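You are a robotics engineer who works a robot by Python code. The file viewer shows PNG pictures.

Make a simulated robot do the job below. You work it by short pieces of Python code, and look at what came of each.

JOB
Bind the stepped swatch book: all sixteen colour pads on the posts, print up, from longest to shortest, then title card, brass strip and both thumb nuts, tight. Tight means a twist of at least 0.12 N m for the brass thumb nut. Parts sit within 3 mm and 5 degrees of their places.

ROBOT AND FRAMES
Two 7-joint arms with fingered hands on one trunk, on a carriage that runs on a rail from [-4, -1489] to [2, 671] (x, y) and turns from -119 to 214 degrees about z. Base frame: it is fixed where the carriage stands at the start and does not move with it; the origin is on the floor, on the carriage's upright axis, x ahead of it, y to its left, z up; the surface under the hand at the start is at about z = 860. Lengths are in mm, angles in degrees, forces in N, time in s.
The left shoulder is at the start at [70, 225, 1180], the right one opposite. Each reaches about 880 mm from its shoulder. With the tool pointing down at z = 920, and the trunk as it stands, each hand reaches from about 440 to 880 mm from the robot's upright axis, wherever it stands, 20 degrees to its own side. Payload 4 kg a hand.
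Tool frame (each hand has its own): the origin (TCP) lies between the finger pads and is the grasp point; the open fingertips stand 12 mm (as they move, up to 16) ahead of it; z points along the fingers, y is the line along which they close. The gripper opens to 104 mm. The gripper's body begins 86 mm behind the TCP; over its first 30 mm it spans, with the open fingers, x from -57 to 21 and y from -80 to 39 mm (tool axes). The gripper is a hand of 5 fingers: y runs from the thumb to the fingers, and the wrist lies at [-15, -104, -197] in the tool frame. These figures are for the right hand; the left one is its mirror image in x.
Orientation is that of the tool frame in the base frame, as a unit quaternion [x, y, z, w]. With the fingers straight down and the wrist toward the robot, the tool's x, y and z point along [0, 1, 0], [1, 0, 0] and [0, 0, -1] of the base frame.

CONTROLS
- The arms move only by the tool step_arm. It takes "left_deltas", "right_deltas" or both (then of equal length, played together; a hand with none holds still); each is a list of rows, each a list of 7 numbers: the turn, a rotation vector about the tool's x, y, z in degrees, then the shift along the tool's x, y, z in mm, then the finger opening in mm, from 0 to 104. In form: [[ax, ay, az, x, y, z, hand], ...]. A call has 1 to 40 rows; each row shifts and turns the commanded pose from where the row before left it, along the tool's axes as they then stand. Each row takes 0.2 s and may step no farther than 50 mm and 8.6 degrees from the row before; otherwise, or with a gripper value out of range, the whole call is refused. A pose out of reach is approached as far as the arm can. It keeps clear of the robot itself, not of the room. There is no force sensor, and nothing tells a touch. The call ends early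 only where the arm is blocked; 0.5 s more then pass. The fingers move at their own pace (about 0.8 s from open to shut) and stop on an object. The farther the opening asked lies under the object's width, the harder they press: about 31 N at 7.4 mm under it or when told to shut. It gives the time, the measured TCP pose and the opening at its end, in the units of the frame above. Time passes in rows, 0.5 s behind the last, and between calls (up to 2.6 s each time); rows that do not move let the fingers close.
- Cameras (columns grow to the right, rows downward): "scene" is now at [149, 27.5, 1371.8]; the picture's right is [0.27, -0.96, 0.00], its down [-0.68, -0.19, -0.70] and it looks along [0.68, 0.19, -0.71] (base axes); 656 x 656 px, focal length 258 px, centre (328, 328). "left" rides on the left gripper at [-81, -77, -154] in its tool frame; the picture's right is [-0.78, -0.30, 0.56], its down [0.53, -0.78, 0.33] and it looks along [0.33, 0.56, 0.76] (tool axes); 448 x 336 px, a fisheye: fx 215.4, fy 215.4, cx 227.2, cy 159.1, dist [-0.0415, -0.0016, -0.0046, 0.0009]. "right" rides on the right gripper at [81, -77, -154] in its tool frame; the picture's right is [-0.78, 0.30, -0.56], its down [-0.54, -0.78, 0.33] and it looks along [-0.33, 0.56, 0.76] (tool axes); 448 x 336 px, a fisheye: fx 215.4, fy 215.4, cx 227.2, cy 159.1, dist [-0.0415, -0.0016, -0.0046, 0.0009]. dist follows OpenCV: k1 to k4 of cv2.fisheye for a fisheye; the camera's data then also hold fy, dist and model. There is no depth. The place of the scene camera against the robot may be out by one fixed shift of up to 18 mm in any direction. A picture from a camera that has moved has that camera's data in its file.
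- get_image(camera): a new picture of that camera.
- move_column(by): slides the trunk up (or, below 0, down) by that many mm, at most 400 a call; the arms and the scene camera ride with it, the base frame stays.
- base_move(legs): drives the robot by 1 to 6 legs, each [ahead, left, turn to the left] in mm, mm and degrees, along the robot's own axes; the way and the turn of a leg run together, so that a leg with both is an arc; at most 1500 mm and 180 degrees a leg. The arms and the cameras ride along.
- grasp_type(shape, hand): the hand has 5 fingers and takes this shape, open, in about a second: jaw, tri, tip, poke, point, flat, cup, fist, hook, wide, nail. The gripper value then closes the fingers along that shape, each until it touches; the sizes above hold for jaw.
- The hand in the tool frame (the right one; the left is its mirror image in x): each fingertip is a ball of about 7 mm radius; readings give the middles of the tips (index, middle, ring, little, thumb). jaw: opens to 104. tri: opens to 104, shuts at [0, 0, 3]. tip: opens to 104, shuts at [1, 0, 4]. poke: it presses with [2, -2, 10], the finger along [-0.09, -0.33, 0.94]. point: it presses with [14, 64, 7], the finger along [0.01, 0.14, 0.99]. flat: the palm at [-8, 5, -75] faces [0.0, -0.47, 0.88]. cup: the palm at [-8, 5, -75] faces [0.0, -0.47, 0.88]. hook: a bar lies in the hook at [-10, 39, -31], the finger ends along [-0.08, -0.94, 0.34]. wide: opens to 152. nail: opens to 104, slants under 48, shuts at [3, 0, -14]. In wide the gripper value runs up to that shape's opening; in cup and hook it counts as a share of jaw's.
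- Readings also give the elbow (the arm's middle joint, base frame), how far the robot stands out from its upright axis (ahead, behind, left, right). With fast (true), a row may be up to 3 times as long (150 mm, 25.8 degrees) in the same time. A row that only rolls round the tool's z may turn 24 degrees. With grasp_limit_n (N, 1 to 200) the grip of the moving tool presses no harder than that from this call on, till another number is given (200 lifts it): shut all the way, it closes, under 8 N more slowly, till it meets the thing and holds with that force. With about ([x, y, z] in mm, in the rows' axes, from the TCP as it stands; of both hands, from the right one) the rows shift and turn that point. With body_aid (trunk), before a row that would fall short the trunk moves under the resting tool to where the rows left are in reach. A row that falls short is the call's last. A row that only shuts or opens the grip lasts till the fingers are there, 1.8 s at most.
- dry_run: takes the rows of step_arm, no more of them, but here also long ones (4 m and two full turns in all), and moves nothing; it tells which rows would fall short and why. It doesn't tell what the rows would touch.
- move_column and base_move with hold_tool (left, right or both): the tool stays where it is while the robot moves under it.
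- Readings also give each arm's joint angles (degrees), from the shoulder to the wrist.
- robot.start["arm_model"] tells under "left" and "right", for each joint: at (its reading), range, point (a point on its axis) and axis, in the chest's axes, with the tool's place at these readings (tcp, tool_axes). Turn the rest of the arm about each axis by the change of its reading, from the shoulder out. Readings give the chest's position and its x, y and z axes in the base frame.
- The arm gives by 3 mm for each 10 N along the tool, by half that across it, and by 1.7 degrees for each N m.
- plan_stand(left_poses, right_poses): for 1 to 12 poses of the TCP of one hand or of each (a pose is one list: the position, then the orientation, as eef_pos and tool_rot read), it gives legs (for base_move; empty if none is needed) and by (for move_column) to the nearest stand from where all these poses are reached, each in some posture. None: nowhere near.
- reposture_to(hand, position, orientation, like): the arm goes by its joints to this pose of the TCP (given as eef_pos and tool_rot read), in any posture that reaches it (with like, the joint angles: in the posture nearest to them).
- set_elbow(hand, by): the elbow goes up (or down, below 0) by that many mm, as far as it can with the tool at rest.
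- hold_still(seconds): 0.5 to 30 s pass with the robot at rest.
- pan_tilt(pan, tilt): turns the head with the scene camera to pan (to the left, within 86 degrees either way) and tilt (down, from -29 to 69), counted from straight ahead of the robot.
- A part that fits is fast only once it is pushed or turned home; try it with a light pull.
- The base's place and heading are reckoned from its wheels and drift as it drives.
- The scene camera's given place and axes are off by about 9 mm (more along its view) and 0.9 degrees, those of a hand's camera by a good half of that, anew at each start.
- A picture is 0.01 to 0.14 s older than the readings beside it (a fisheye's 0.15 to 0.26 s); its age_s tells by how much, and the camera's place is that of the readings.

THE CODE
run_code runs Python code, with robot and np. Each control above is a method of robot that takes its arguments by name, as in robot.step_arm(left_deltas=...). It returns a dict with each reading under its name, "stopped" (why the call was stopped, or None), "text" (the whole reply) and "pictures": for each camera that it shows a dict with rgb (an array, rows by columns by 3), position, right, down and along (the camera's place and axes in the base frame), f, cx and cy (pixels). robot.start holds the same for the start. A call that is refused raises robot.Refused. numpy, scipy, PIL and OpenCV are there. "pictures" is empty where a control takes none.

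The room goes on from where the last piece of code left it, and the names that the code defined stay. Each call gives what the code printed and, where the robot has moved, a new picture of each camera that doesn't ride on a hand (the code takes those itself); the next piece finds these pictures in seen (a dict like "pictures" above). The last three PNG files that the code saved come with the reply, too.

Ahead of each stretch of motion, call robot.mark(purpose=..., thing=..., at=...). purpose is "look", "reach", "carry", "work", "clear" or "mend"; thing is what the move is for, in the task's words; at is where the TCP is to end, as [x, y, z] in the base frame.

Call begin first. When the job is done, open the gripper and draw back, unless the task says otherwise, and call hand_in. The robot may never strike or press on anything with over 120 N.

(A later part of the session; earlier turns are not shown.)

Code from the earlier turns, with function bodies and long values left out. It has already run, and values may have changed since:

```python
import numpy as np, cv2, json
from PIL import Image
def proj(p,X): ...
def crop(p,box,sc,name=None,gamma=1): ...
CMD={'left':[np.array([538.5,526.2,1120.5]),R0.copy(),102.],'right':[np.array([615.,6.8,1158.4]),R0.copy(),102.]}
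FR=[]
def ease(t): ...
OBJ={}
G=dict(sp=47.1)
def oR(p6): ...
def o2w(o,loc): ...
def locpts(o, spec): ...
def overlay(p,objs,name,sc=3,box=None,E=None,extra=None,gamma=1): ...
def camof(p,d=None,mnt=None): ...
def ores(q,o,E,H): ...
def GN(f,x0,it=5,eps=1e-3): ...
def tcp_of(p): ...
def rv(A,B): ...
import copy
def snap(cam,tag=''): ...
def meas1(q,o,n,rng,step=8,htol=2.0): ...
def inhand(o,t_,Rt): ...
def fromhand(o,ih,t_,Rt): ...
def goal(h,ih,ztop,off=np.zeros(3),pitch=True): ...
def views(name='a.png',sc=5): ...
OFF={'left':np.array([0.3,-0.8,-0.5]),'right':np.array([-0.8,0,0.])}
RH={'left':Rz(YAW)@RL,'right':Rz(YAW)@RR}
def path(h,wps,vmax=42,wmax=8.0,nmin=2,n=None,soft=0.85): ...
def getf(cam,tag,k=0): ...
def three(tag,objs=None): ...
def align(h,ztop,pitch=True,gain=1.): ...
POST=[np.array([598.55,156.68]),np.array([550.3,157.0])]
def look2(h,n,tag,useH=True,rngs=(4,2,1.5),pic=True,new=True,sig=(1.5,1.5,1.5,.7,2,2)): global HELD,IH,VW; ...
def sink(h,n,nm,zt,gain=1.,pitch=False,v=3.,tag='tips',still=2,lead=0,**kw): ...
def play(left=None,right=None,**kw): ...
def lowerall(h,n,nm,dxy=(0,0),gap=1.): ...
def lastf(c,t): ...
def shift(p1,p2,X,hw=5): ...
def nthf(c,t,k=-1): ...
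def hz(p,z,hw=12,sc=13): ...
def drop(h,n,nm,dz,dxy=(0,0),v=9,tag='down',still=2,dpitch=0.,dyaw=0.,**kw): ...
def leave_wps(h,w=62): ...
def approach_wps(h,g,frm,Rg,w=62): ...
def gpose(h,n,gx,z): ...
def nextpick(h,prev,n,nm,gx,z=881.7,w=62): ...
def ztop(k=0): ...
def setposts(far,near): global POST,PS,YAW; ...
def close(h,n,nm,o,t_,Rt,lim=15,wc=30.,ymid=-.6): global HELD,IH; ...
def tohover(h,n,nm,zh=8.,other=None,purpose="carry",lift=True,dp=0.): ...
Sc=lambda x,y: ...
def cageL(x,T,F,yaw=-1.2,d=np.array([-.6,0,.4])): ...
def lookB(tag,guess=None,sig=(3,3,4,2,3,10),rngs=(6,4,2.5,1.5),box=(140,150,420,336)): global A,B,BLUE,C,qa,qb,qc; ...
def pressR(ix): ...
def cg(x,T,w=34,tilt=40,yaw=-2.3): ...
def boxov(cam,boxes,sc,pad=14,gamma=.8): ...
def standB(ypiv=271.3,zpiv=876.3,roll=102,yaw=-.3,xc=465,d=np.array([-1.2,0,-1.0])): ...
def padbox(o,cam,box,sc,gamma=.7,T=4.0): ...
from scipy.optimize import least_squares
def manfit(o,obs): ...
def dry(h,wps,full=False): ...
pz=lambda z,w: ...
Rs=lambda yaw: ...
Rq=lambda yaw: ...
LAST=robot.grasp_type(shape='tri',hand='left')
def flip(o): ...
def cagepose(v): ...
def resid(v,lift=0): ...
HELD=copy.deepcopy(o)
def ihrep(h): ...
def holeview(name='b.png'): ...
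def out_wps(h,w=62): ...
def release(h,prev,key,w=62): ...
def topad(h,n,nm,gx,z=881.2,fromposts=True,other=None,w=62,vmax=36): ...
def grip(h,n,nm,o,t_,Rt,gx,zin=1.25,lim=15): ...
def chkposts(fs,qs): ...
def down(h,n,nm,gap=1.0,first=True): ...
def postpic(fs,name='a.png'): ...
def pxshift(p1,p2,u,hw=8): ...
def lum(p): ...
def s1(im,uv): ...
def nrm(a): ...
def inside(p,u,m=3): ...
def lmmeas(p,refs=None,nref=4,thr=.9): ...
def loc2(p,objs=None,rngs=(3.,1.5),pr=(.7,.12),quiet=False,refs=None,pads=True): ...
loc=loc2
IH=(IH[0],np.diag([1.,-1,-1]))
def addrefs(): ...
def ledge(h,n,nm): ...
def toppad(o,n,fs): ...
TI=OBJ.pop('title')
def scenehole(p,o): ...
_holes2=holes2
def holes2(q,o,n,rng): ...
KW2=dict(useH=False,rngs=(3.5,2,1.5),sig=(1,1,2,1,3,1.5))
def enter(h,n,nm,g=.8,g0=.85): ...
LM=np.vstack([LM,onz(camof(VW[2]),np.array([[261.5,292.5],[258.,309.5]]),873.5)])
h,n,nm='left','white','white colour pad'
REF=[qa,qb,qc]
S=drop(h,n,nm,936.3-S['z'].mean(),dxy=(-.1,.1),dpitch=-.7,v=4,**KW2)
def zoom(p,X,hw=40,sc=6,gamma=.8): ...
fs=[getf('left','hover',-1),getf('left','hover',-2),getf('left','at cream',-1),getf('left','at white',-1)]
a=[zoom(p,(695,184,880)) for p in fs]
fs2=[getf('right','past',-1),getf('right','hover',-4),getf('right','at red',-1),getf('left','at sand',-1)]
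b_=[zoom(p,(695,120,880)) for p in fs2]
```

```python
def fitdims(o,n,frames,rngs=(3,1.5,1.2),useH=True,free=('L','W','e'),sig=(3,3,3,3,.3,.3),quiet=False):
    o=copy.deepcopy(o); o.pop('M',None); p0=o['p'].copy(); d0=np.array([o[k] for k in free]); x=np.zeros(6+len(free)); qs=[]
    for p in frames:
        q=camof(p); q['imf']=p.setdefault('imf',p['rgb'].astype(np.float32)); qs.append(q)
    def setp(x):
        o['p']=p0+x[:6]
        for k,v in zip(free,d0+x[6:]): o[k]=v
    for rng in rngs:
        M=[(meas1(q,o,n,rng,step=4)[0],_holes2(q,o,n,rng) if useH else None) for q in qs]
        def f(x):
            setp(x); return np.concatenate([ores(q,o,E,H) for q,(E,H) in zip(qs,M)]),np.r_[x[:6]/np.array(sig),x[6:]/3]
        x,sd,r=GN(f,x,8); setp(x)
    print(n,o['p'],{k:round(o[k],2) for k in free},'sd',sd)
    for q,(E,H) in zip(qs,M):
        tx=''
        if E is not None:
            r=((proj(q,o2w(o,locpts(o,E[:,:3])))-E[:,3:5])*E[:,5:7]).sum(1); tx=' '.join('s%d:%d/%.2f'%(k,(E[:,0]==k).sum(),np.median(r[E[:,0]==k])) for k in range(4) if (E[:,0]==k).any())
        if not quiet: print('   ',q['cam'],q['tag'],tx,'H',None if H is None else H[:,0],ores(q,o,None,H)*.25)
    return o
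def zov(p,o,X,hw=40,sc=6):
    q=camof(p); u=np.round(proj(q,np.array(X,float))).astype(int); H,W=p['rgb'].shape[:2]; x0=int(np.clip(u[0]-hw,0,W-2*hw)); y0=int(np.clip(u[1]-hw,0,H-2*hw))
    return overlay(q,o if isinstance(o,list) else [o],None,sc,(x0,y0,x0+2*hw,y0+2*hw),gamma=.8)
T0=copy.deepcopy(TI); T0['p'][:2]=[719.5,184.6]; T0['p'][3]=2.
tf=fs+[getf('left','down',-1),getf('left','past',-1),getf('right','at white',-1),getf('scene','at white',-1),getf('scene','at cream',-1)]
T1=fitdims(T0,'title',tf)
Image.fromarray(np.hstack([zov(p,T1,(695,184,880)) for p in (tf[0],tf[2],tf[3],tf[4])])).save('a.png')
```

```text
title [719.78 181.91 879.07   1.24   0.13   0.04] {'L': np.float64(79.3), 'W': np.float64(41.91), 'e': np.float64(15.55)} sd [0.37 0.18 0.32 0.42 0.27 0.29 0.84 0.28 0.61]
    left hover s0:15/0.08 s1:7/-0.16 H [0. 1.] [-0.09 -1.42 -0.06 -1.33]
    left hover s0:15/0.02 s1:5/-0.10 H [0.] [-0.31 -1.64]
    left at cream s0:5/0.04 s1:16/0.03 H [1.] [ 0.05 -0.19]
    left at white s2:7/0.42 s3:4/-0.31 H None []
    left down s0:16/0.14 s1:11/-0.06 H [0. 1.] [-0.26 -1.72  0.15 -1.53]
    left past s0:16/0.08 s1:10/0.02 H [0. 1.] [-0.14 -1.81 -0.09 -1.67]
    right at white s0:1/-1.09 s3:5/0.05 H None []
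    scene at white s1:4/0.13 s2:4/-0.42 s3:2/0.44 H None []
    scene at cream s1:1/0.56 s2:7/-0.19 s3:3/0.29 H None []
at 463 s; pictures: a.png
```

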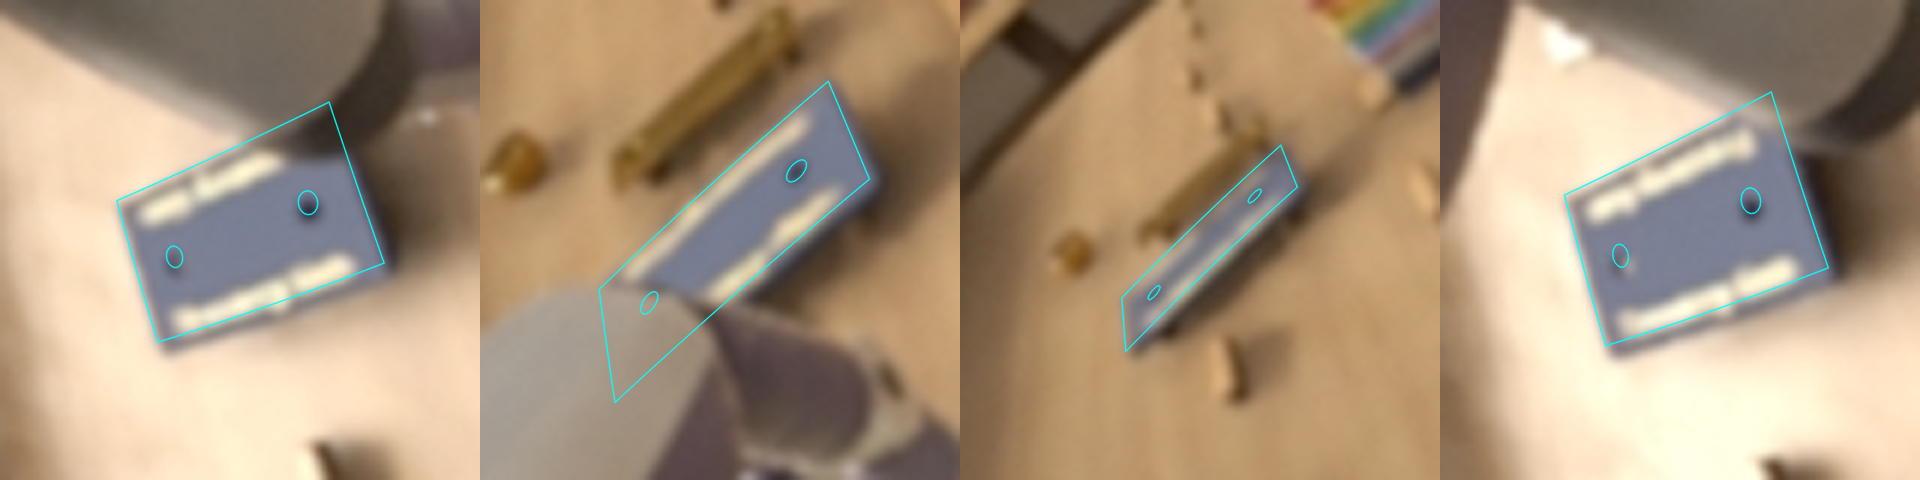

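```python
T0=copy.deepcopy(TI); T0['p'][:3]=[719.8,184.2,880]; T0['p'][3]=1.8
tf=[getf('left','past',-1),getf('left','at cream',-1),getf('left','at white',-1),getf('scene','at white',-1)]
ims=[]
for p,hw in zip(tf,(30,30,20,15)):
    sc=900//(2*hw); im=zov(p,T0,(695,183,880),hw,sc); ims.append(im[:880,:880])
Image.fromarray(np.vstack([np.hstack(ims[:2]),np.hstack(ims[2:])])).save('a.png')
```

```text
at 463 s; pictures: a.png
```

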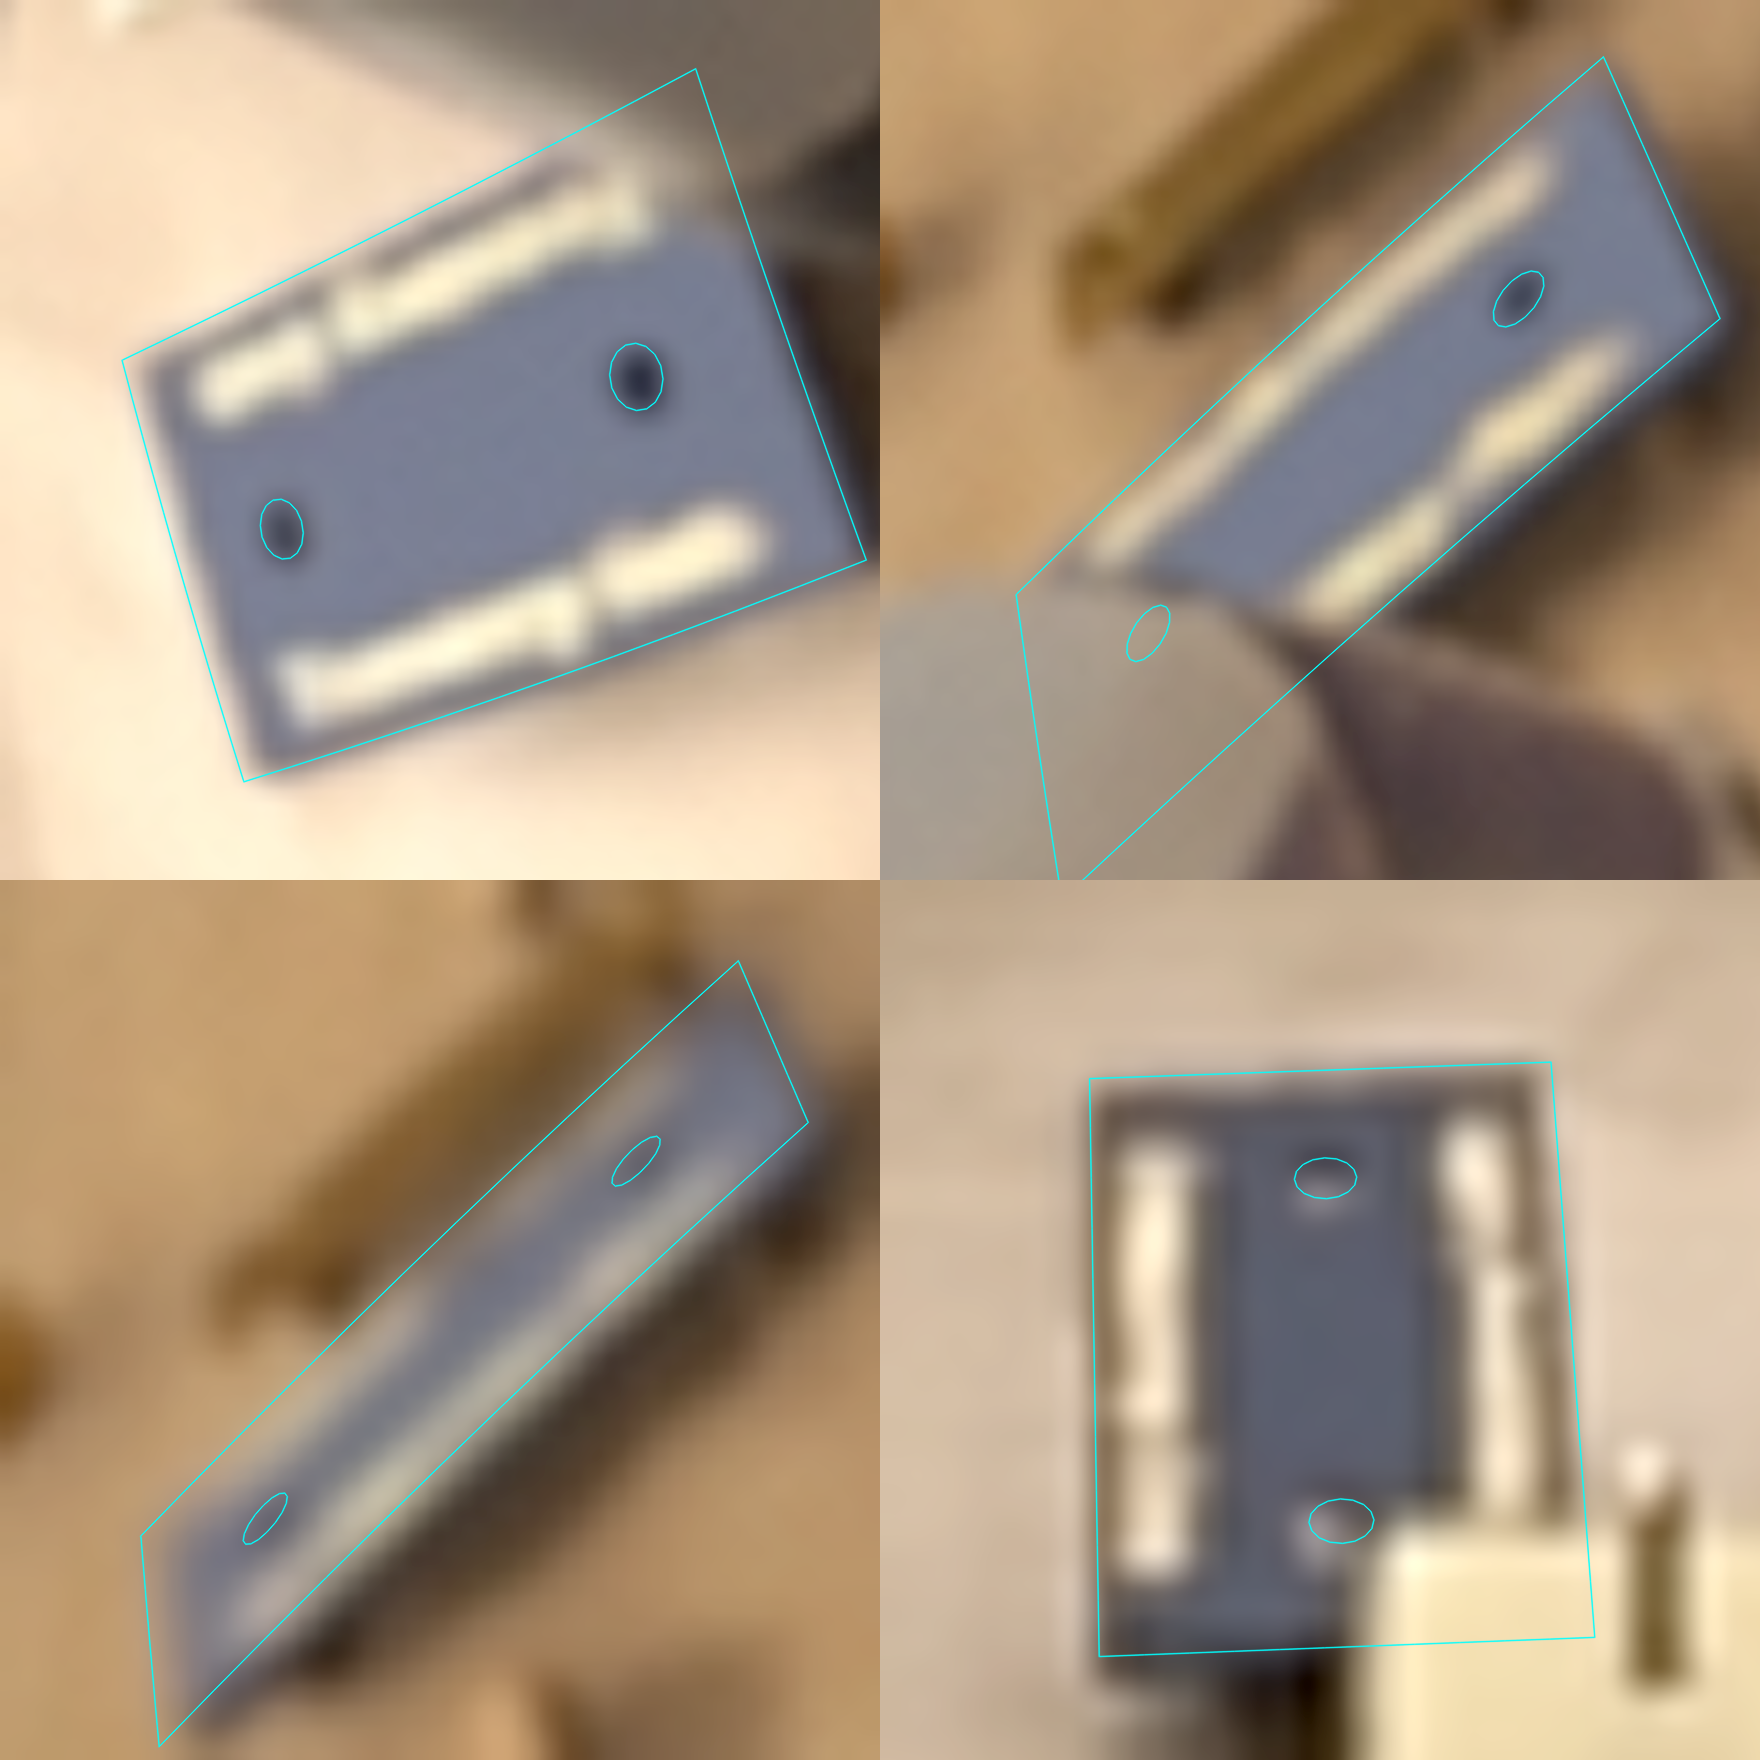

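```python
T0['p'][:3]=[719.6,184.7,880]
ST=dict(p=np.array([719.,120,879.5,-.35,0,0]),L=68.3,W=18.,e=10.,t=3.)
sf=[fs2[0],fs2[2],fs2[3],getf('left','at cream',-1),getf('right','at white',-1),getf('scene','at pink',-1)]
ims=[]
for p,hw in zip(sf,(25,25,25,25,25,15)):
    sc=600//(2*hw); ims.append(zov(p,ST,(695,120,880),hw,sc))
Image.fromarray(np.vstack([np.hstack(ims[:3]),np.hstack(ims[3:])])).save('a.png')
```

```text
at 463 s; pictures: a.png
```

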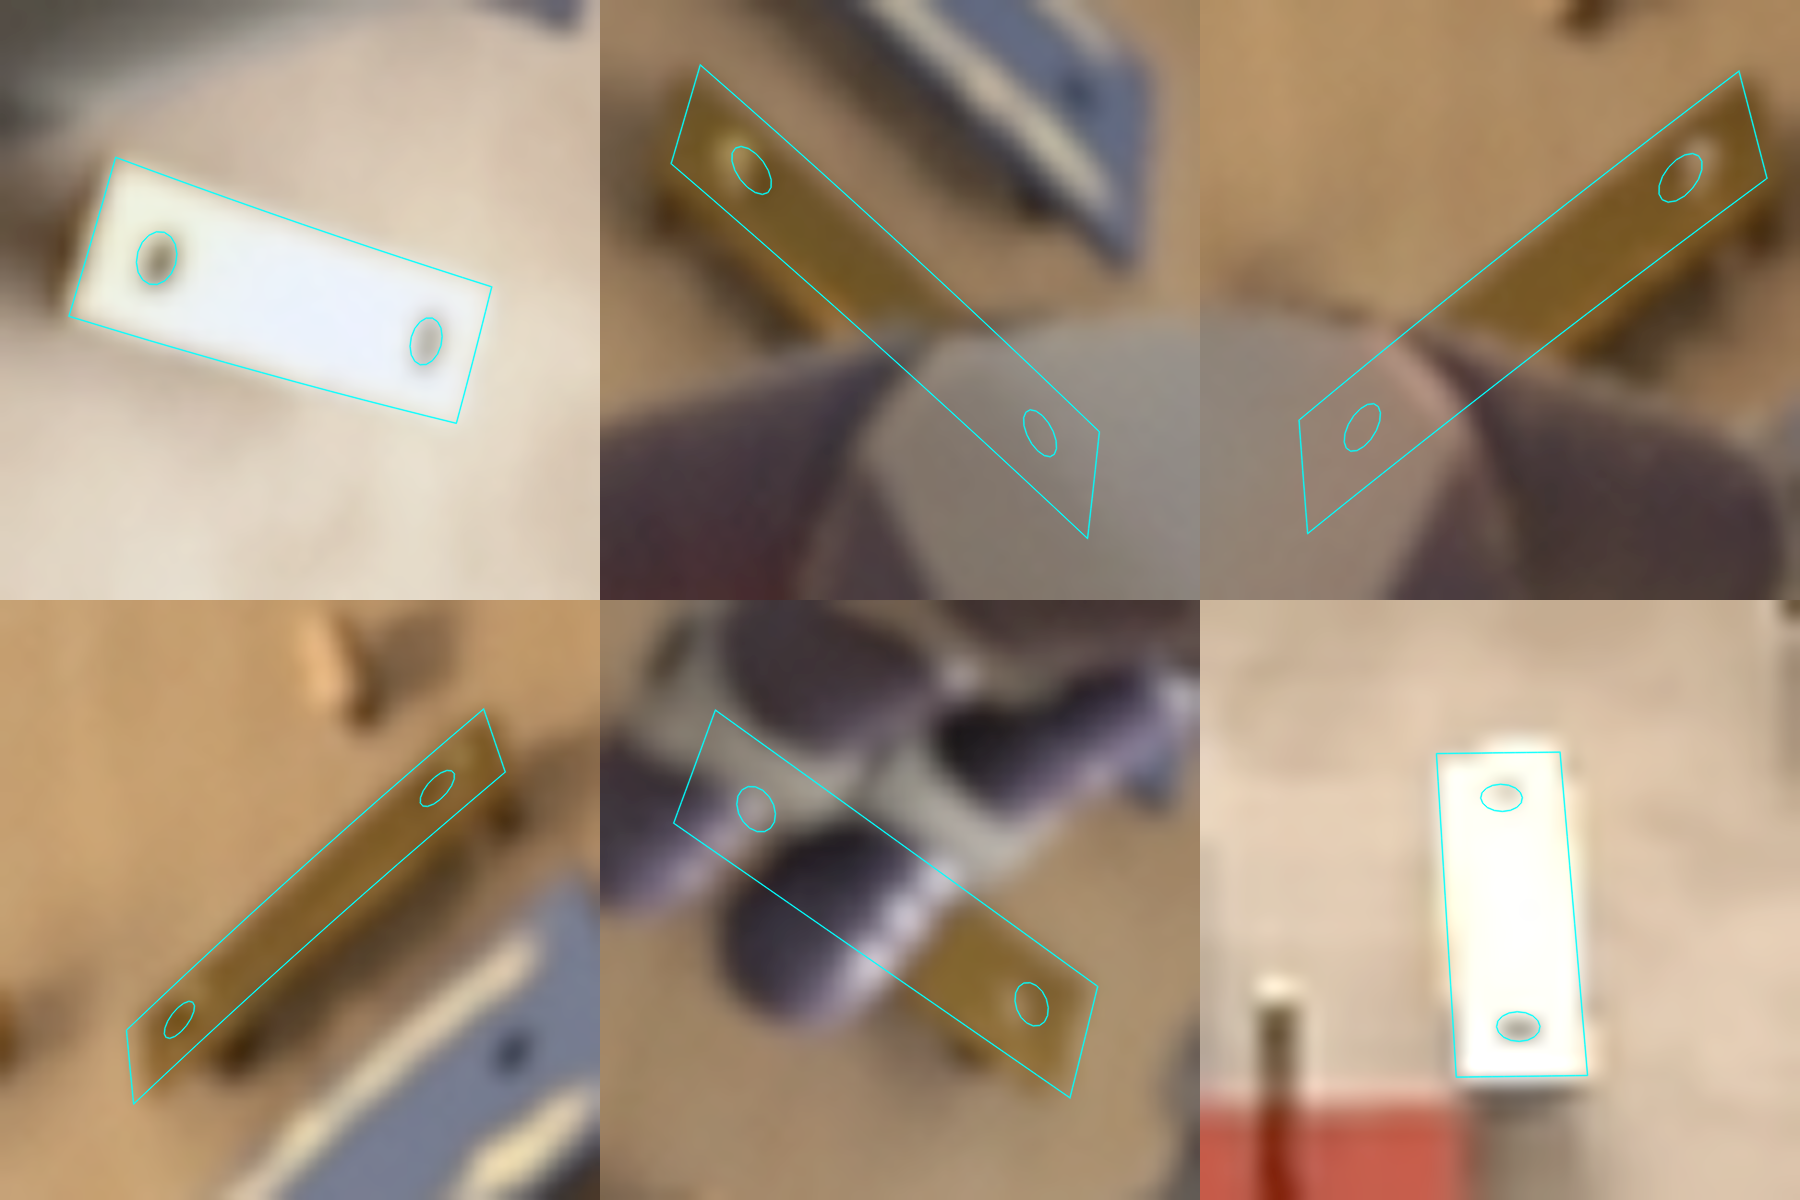

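```python
p0,Rc,w=CMD[h]; p1=p0+[0,.2,-1.0]; robot.mark(purpose="carry",thing=nm,at=p1.tolist()); play(left=[[p1,Rc,w]])
PK=copy.deepcopy(HELD); release('left',nm,'white',w=58); addrefs()
h,n,nm='left','title','title card'; OFF['left']=np.array([.4,.4,.8]); OBJ['title']=T0
g,Rg=gpose(h,n,24.5,882.0); g[1]+=1.0; p0,Rc,w=CMD[h]; print(g)
wps=[(p0+[3,0,18],Rc,58.),(np.array([600,157.,968]),RH[h],58.),(np.array([660,176.,948]),Rg,54.),(g+[-1.5,0,17],Rg,54.),(g,Rg,54.)]
pl=path(h,wps,vmax=26); robot.mark(purpose="reach",thing=nm,at=g.tolist()); OBJ.pop('title'); play(left=pl+[pl[-1]]*2)
qa,qb,qc=three('at title'); t_,Rt=tcp_of(qb); print('off',t_-CMD[h][0],'in hand',Rt.T@(o2w(T0,[-24.5,0,0])-t_))
chkposts([qa,qb],qc); tp=toppad(PK,'white',[qa,qb,qc])
Image.fromarray(np.hstack([zov(qb,[T0,ST],(690,180,880),75,6),zov(qa,[T0,ST],(690,160,880),75,6)])).save('a.png')
postpic([REF[2],qc],'b.png')
```

```text
left cmd [552.72 155.36 935.26] err [ 0.78 -1.66  1.34] rot [-0.13 -0.07  0.07] w 38.5 t 463.8 n 1
left cmd [552.72 155.36 935.26] err [-0.52 -1.06 -0.56] rot [-0.24 -0.07  0.07] w 57.1 t 465.3 n 1
[694.77 182.83 881.2 ]
left cmd [694.77 182.83 881.2 ] err [-1.17  0.47  0.2 ] rot [ 0.23 -0.11  0.03] w 53.1 t 468.2 n 14
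right at title d [-0.83 -0.72 -0.53 -0.14  0.03 -0.02] sd [0.14 0.16 0.17 0.09 0.06 0.03] n 28 lm 11 rms 1.35
left at title d [ 0.3  -0.15  0.97 -0.05  0.03 -0.07] sd [0.37 0.46 0.53 0.1  0.12 0.08] n 18 lm 6 rms 0.74
scene at title d [-0.46  0.55  0.24 -0.02 -0.01 -0.03] sd [0.32 0.46 0.32 0.03 0.04 0.02] n 58 lm 26 rms 0.51
off [-0.31  0.32 -0.01] in hand [ 0.68 -0.75  1.19]
Traceback (most recent call last):
  File "code288", line 8, in <module>
    chkposts([qa,qb],qc); tp=toppad(PK,'white',[qa,qb,qc])
    ~~~~~~~~^^^^^^^^^^^^
  File "code201", line 5, in chkposts
    a=scenepost(qs,0,zs); b=scenepost(qs,1,zs); print('scene y: far',np.median(a[:,1]).round(2),a[:,1].round(1),' near',np.median(b[:4,1]).round(2),b[:,1].round(1))
KeyError: 'imf'
at 468 s; pictures: scene
```

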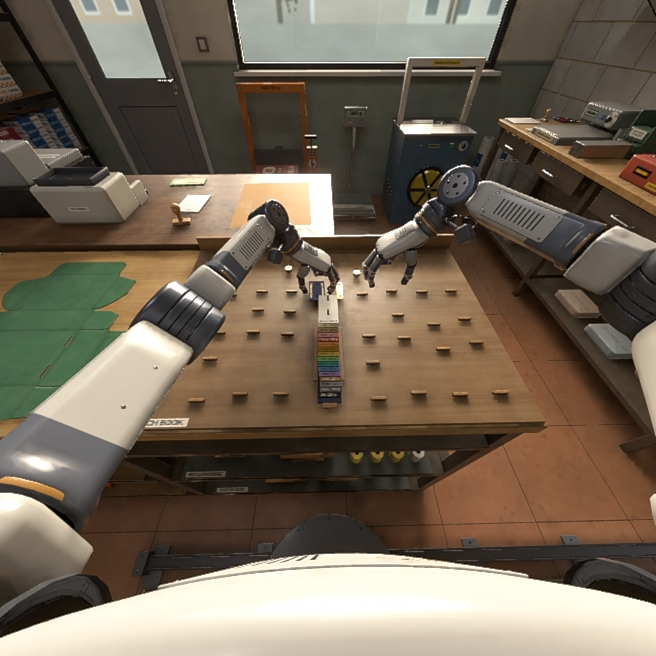

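```python
_snap1=snap
def snap(cam,tag=''):
    p=_snap1(cam,tag); p['imf']=p['rgb'].astype(np.float32); return p
for p in (qa,qb,qc): p['imf']=p['rgb'].astype(np.float32)
chkposts([qa,qb],qc); tp=toppad(PK,'white',[qa,qb,qc])
Image.fromarray(np.hstack([zov(qb,[T0,ST],(690,180,880),75,6),zov(qa,[T0,ST],(690,160,880),75,6)])).save('a.png')
postpic([REF[2],qc],'b.png')
print([(k,round(c,2),(proj(camof(qa),LM[k])-u).round(2).tolist()) for k,u,W_,c in qa['lm']])
```

```text
scene y: far -0.13 [-0.1 -0.1 -0.1 -0.1 -0.1 -0.1 -0.1 -0.1]  near -0.03 [-0. -0. -0. -0. -0. -0. -0. -0.]
white pose [598.19 155.65 934.61  -0.61  -0.15   0.98] dx [-0.01 -0.27 -1.65  0.29 -0.15  0.98] sd [0.2  0.16 0.15 0.31 0.31 0.35]
    right s0:13/-0.03 s1:15/0.44 s2:7/0.57 s3:7/-0.29 H None []
    left s0:15/0.18 s1:14/0.07 s2:7/-0.43 s3:7/1.25 H None []
    scene s0:15/-0.08 s1:14/-0.27 s2:6/-0.11 s3:7/0.40 H None []
want 936.2 holes [598.19 155.65 934.61 549.89 156.16 934.48]
[(1, np.float64(1.0), [0.08, -0.06]), (6, np.float64(0.94), [-0.99, 1.37]), (7, np.float64(1.0), [-0.08, 0.1]), (8, np.float64(1.0), [-0.02, 0.01]), (9, np.float64(1.0), [-0.0, -0.03]), (15, np.float64(0.99), [0.12, -0.11]), (21, np.float64(1.0), [0.02, -0.01]), (22, np.float64(1.0), [-0.0, -0.02]), (23, np.float64(1.0), [-0.01, -0.01]), (24, np.float64(1.0), [0.0, 0.02]), (26, np.float64(0.94), [-1.59, 1.76])]
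at 468 s; pictures: a.png, b.png
```

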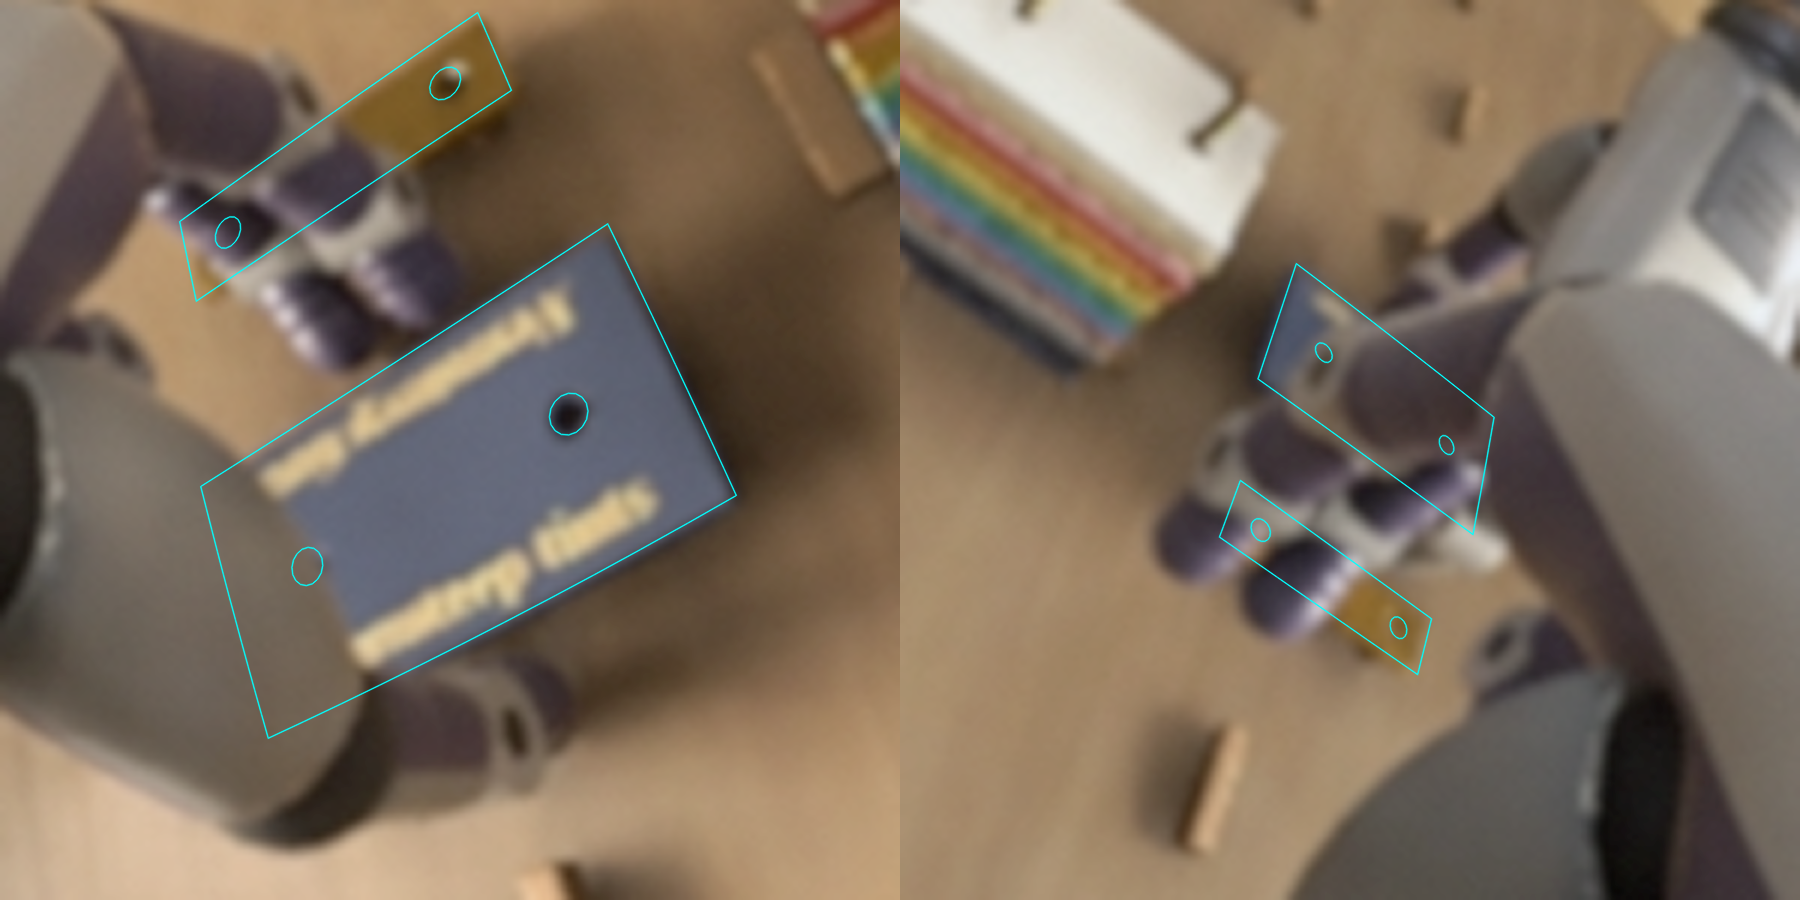

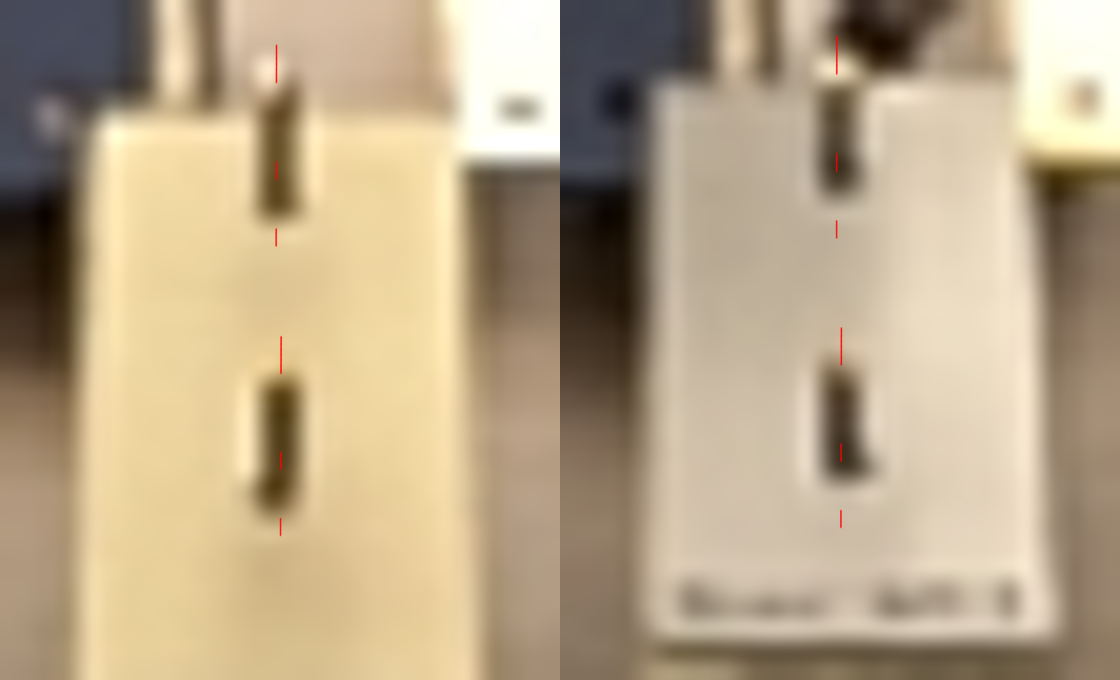

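```python
p0,Rc,w=CMD[h]; p1=p0+[0,0,.9]; robot.mark(purpose="reach",thing=nm,at=p1.tolist()); REF=[qa,qb,qc]
q0=qb; addrefs()
play(left=[[p1,Rc,w]]*3); q=snap(h,'trim'); loc(q,pr=(1.,.2)); t_,Rt=tcp_of(q); c=Rt.T@(o2w(T0,[-24.5,0,0])-t_); print('now',c)
if 1.45<c[2]<2.5:
    OBJ['title']=T0; close(h,n,nm,T0,t_,Rt,15,ymid=-.5)
```

```text
left cmd [694.77 182.83 882.1 ] err [-0.97  0.37  0.1 ] rot [ 0.23 -0.11  0.03] w 53.1 t 468.9 n 3
left trim d [ 1.03 -0.12  0.42  0.08 -0.13  0.02] sd [0.37 0.46 0.53 0.11 0.12 0.09] n 18 lm 6 rms 0.84
now [ 0.58 -0.91  2.46]
left cmd [694.77 182.83 882.1 ] err [-0.87  0.47  0.1 ] rot [ 0.23 -0.11  0.03] w 40.2 t 470.0 n 1
[[-8.8, 27.0, 4.1], [9.0, 26.5, 3.1], [24.7, -7.1, -60.7], [36.0, -7.9, -64.6], [-0.6, -28.4, 2.7]]
at 470 s; pictures: scene
```

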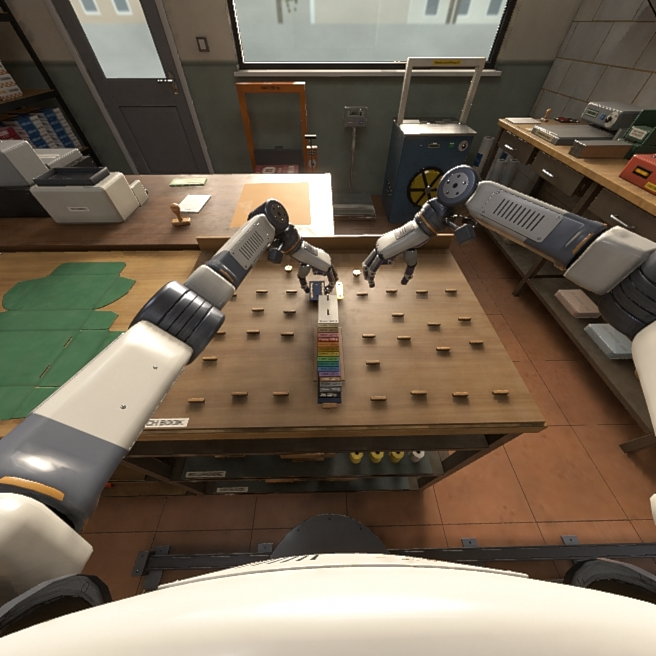

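```python
IH[0][2]=2.2
tg,Rg=goal(h,IH,968.,np.array([.4,.5,1.2]),pitch=False); p0,Rc,w=CMD[h]; print(tg)
wps=[(p0+[0,0,12],Rc,w),(p0+[-5,-2,50],Rc,w),(np.r_[p0[0]-28,p0[1]-9,tg[2]-2],Rg,w),(tg+[35,3,2],Rg,w),(tg,Rg,w)]
pl=path(h,wps,vmax=26); robot.mark(purpose="carry",thing=nm,at=tg.tolist()); play(left=pl+[pl[-1]]*2)
S=look2(h,n,'hover',rngs=(2.5,1.5),sig=(2,2,2,1.5,3,3)); ihrep(h); holeview()
```

```text
[572.82 155.16 968.91]
left cmd [572.82 155.16 968.91] err [0.38 0.54 0.19] rot [0.   0.   0.14] w 40.0 t 472.8 n 13
off [1.42 0.88 1.05] [ 0.11 -0.18 -0.01] sd [0.18 0.18 0.17] | by hand: err [1.13 0.38 0.92 0.39] z [967.84 967.87]
title pose [599.15 155.43 966.18  -1.02   0.47   0.91] dx [-0.18 -0.7  -1.47 -0.12  0.44  1.09] sd [0.22 0.36 0.4  0.67 0.67 1.09]
    left s0:5/-0.72 s1:2/0.00 s3:7/0.59 H None []
    right s0:2/-0.32 s1:6/0.08 s2:7/0.10 s3:7/0.03 H None []
    scene s1:2/0.80 H [1. 1.] [-0.22 -0.07 -0.22 -0.07]
FIT err [ 0.95 -0.37  0.74 -0.25] z [966.18 966.57] edges [14, 22, 2] in-hand move [-0.17  0.75  1.66] width 40.0
gx 25.0 pinch y,z [0.17 3.58] ypr [ 0.18 -0.65  0.8 ]
at 473 s; pictures: scene, a.png, b.png
```

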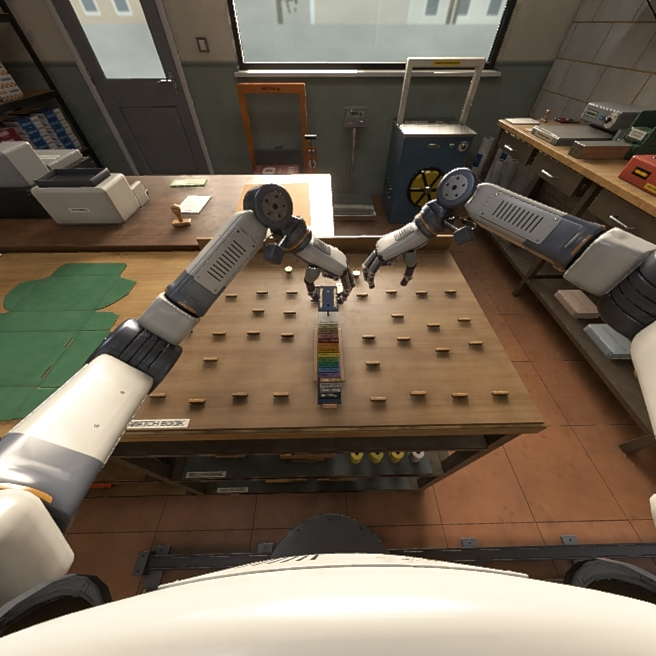

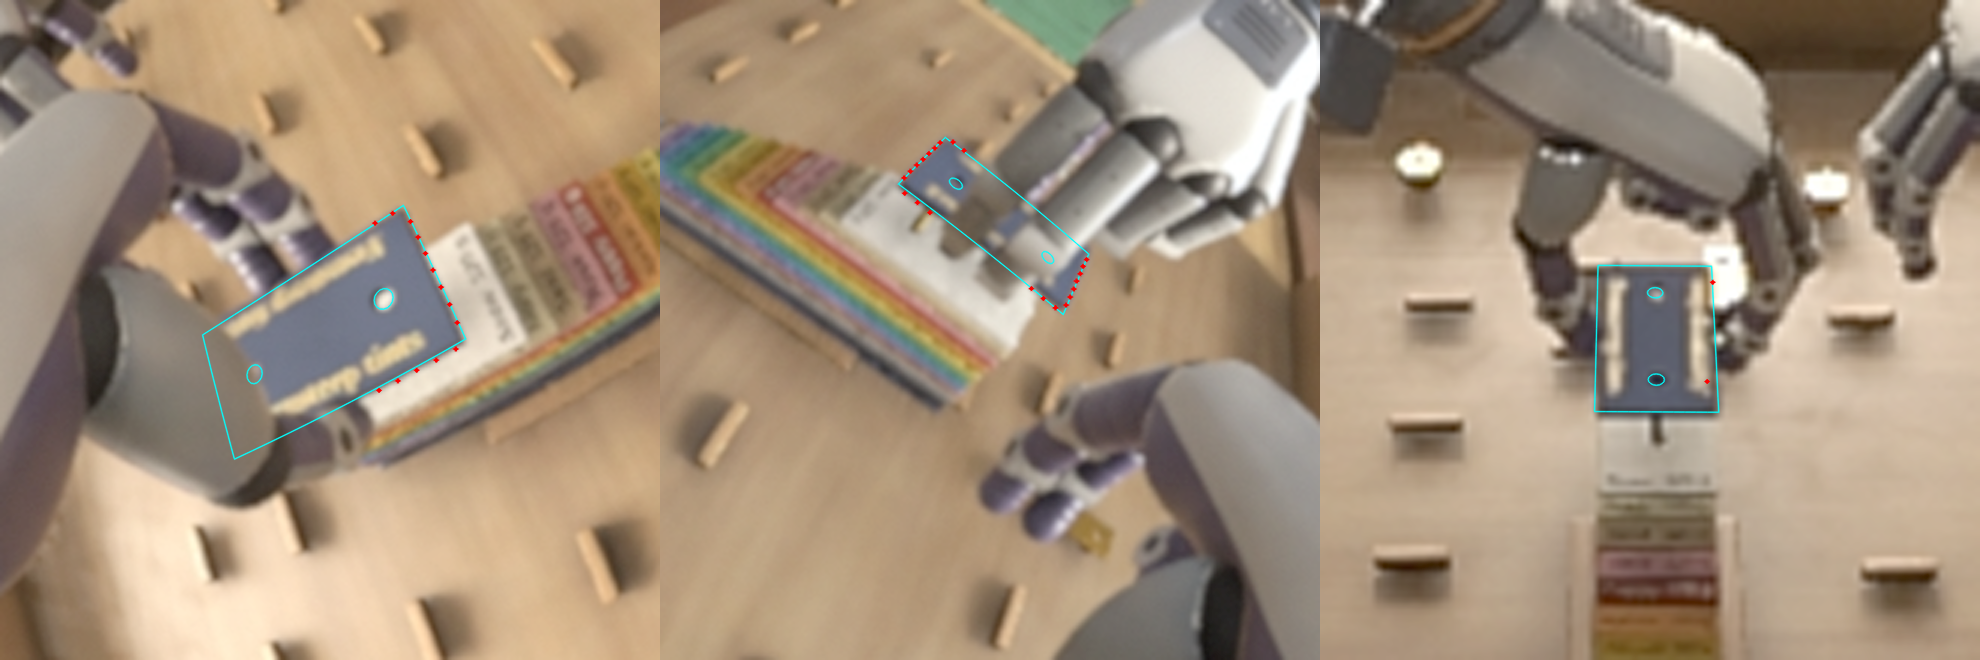

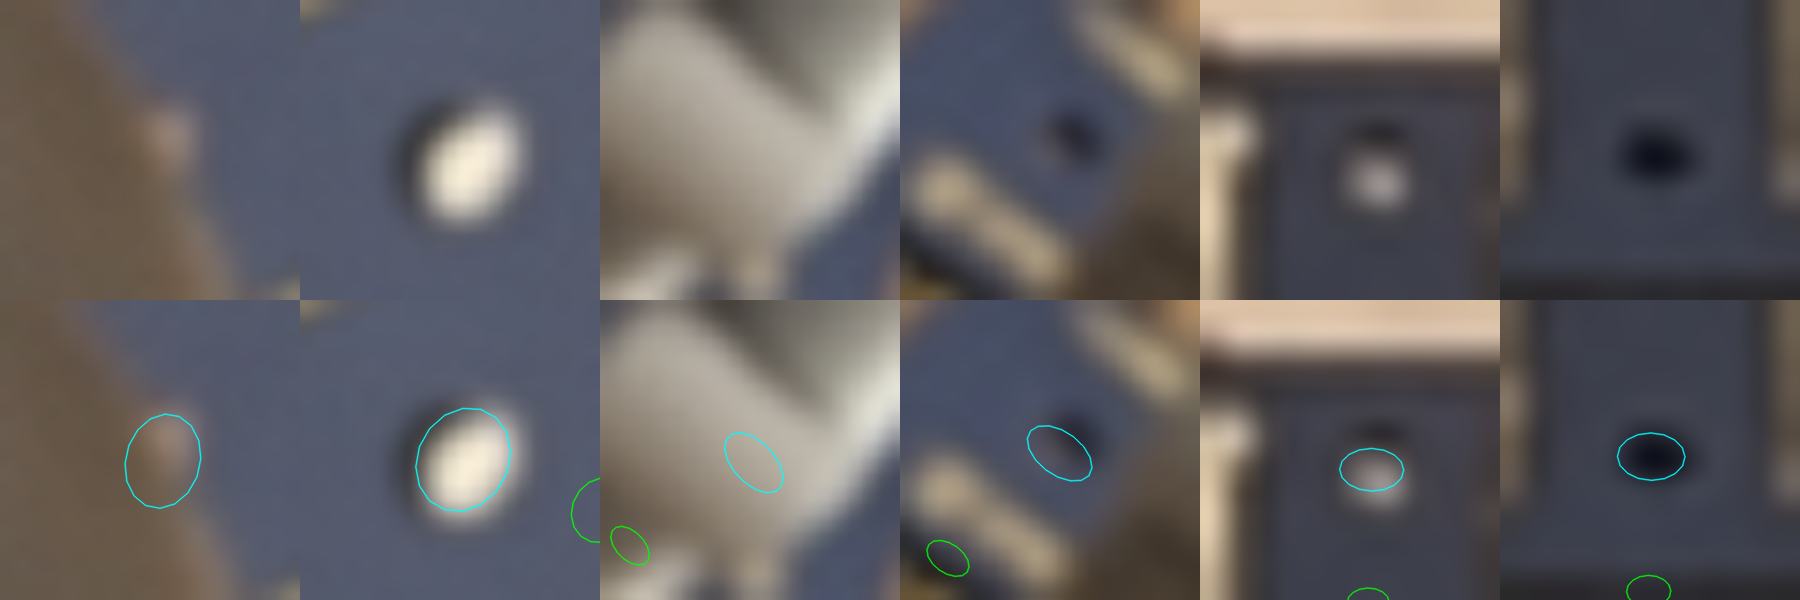

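```python
def holefix(obs,sig=(2,2,2,.6,.7)):
    """obs: (view index, hole index, du, dv in zoom px of holeview, sigma px)"""
    global HELD,IH
    o=HELD; qs=[camof(p) for p in VW]; tg=[]
    for v,i,du,dv,s in obs:
        sc=15 if VW[v]['cam']!='scene' else 25; tg.append(proj(qs[v],o2w(o,[-i*G['sp'],0,0]))+np.array([du,dv])/sc)
    c0=o2w(o,[-24,0,0]); a0=o['p'][3:].copy(); o2=copy.deepcopy(o)
    def setp(x): o2['p']=np.r_[np.zeros(3),a0+np.r_[x[3:5],0]]; o2['p'][:3]=c0+x[:3]-oR(o2['p'])@[-24,0,0]
    def f(x):
        setp(x); return np.r_[np.concatenate([(proj(qs[v],o2w(o2,[-i*G['sp'],0,0]))-u)/s for (v,i,_,_,s),u in zip(obs,tg)]),x/np.array(sig)]
    r=least_squares(f,np.zeros(5)); setp(r.x); HELD=o2; IH=inhand(HELD,*tcp_of(VW[0])); hs=o2w(HELD,[[0,0,0],[-G['sp'],0,0]])
    print('dx',r.x,'res',r.fun[:-5].round(1),'\nerr',(hs[:,:2]-np.array(POST)).ravel(),'z',hs[:,2])
holefix([(0,1,-6,1,.25),(1,1,12,-12,.3),(2,0,7,-5,.2),(2,1,6,0,.2)]); ihrep(h)
IH0=copy.deepcopy(IH)
def look3(h,n,tag):
    """pose of the held part from the hand alone; shows the holes"""
    global HELD,VW
    oh='right' if h=='left' else 'left'; VW=[snap(h,tag),snap(oh,tag),snap('scene',tag)]
    for p in VW: loc(p,pr=(1.,.2),quiet=True)
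    t_,Rt=tcp_of(VW[0]); HELD=fromhand(HELD,IH,t_,Rt); HELD['M']=[(None,None)]*3; hs=o2w(HELD,[[0,0,0],[-G['sp'],0,0]])
    print('off',t_-CMD[h][0],'sd',VW[0]['sd'][:3],'| by hand: err',(hs[:,:2]-np.array(POST)).ravel(),'z',hs[:,2],'width',LAST[h+'_width']); views(); holeview()
    return dict(err=hs[:,:2]-np.array(POST),z=hs[:,2])
def sink3(h,n,nm,zt,gain=1.,pitch=False,v=3.,tag='tips',lead=0):
    k2=align(h,zt,pitch,gain); p0,Rc,w=CMD[h]; zh=o2w(HELD,[-G['sp']/2,0,0])[2]; k2[0][2]=p0[2]+(zt-zh)+(k2[0][2]-align(h,zt,False,gain)[0][2])
    print('corr',(k2[0]-p0),rv(k2[1],Rc)); robot.mark(purpose="carry",thing=nm,at=k2[0].tolist())
    dz=k2[0][2]-p0[2]; N=max(2,int(np.ceil(abs(dz)/v))); pl=[[np.r_[k2[0][:2],p0[2]],k2[1],w]]*lead
    for i in range(1,N+1):
        t=.5*i/N+.5*ease(i/N); pl.append([np.r_[k2[0][:2],p0[2]+dz*t],k2[1],w])
    play(**{h:pl+[pl[-1]]*2}); return look3(h,n,tag)
S=sink3(h,n,nm,956.3,gain=.9,v=5)
```

```text
dx [-0.   -0.07  0.8  -0.51  0.16] res [-0.  -0.7 -1.2  1.  -0.8 -0.2 -1.5 -1.4] 
err [ 0.94 -0.65  0.75 -0.11] z [966.91 967.45]
gx 25.0 pinch y,z [0.23 2.77] ypr [ 0.69 -0.81  0.8 ]
corr [ -0.76   0.33 -10.88] [0.   0.   0.57]
left cmd [572.06 155.5  958.03] err [-0.16  0.    0.47] rot [-0.   -0.11  0.14] w 38.9 t 473.9 n 5
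off [0.45 0.22 0.77] sd [0.17 0.16 0.16] | by hand: err [-0.79 -0.76 -0.99 -0.64] z [955.7  956.33] width 38.9
at 474 s; pictures: scene, a.png, b.png
```

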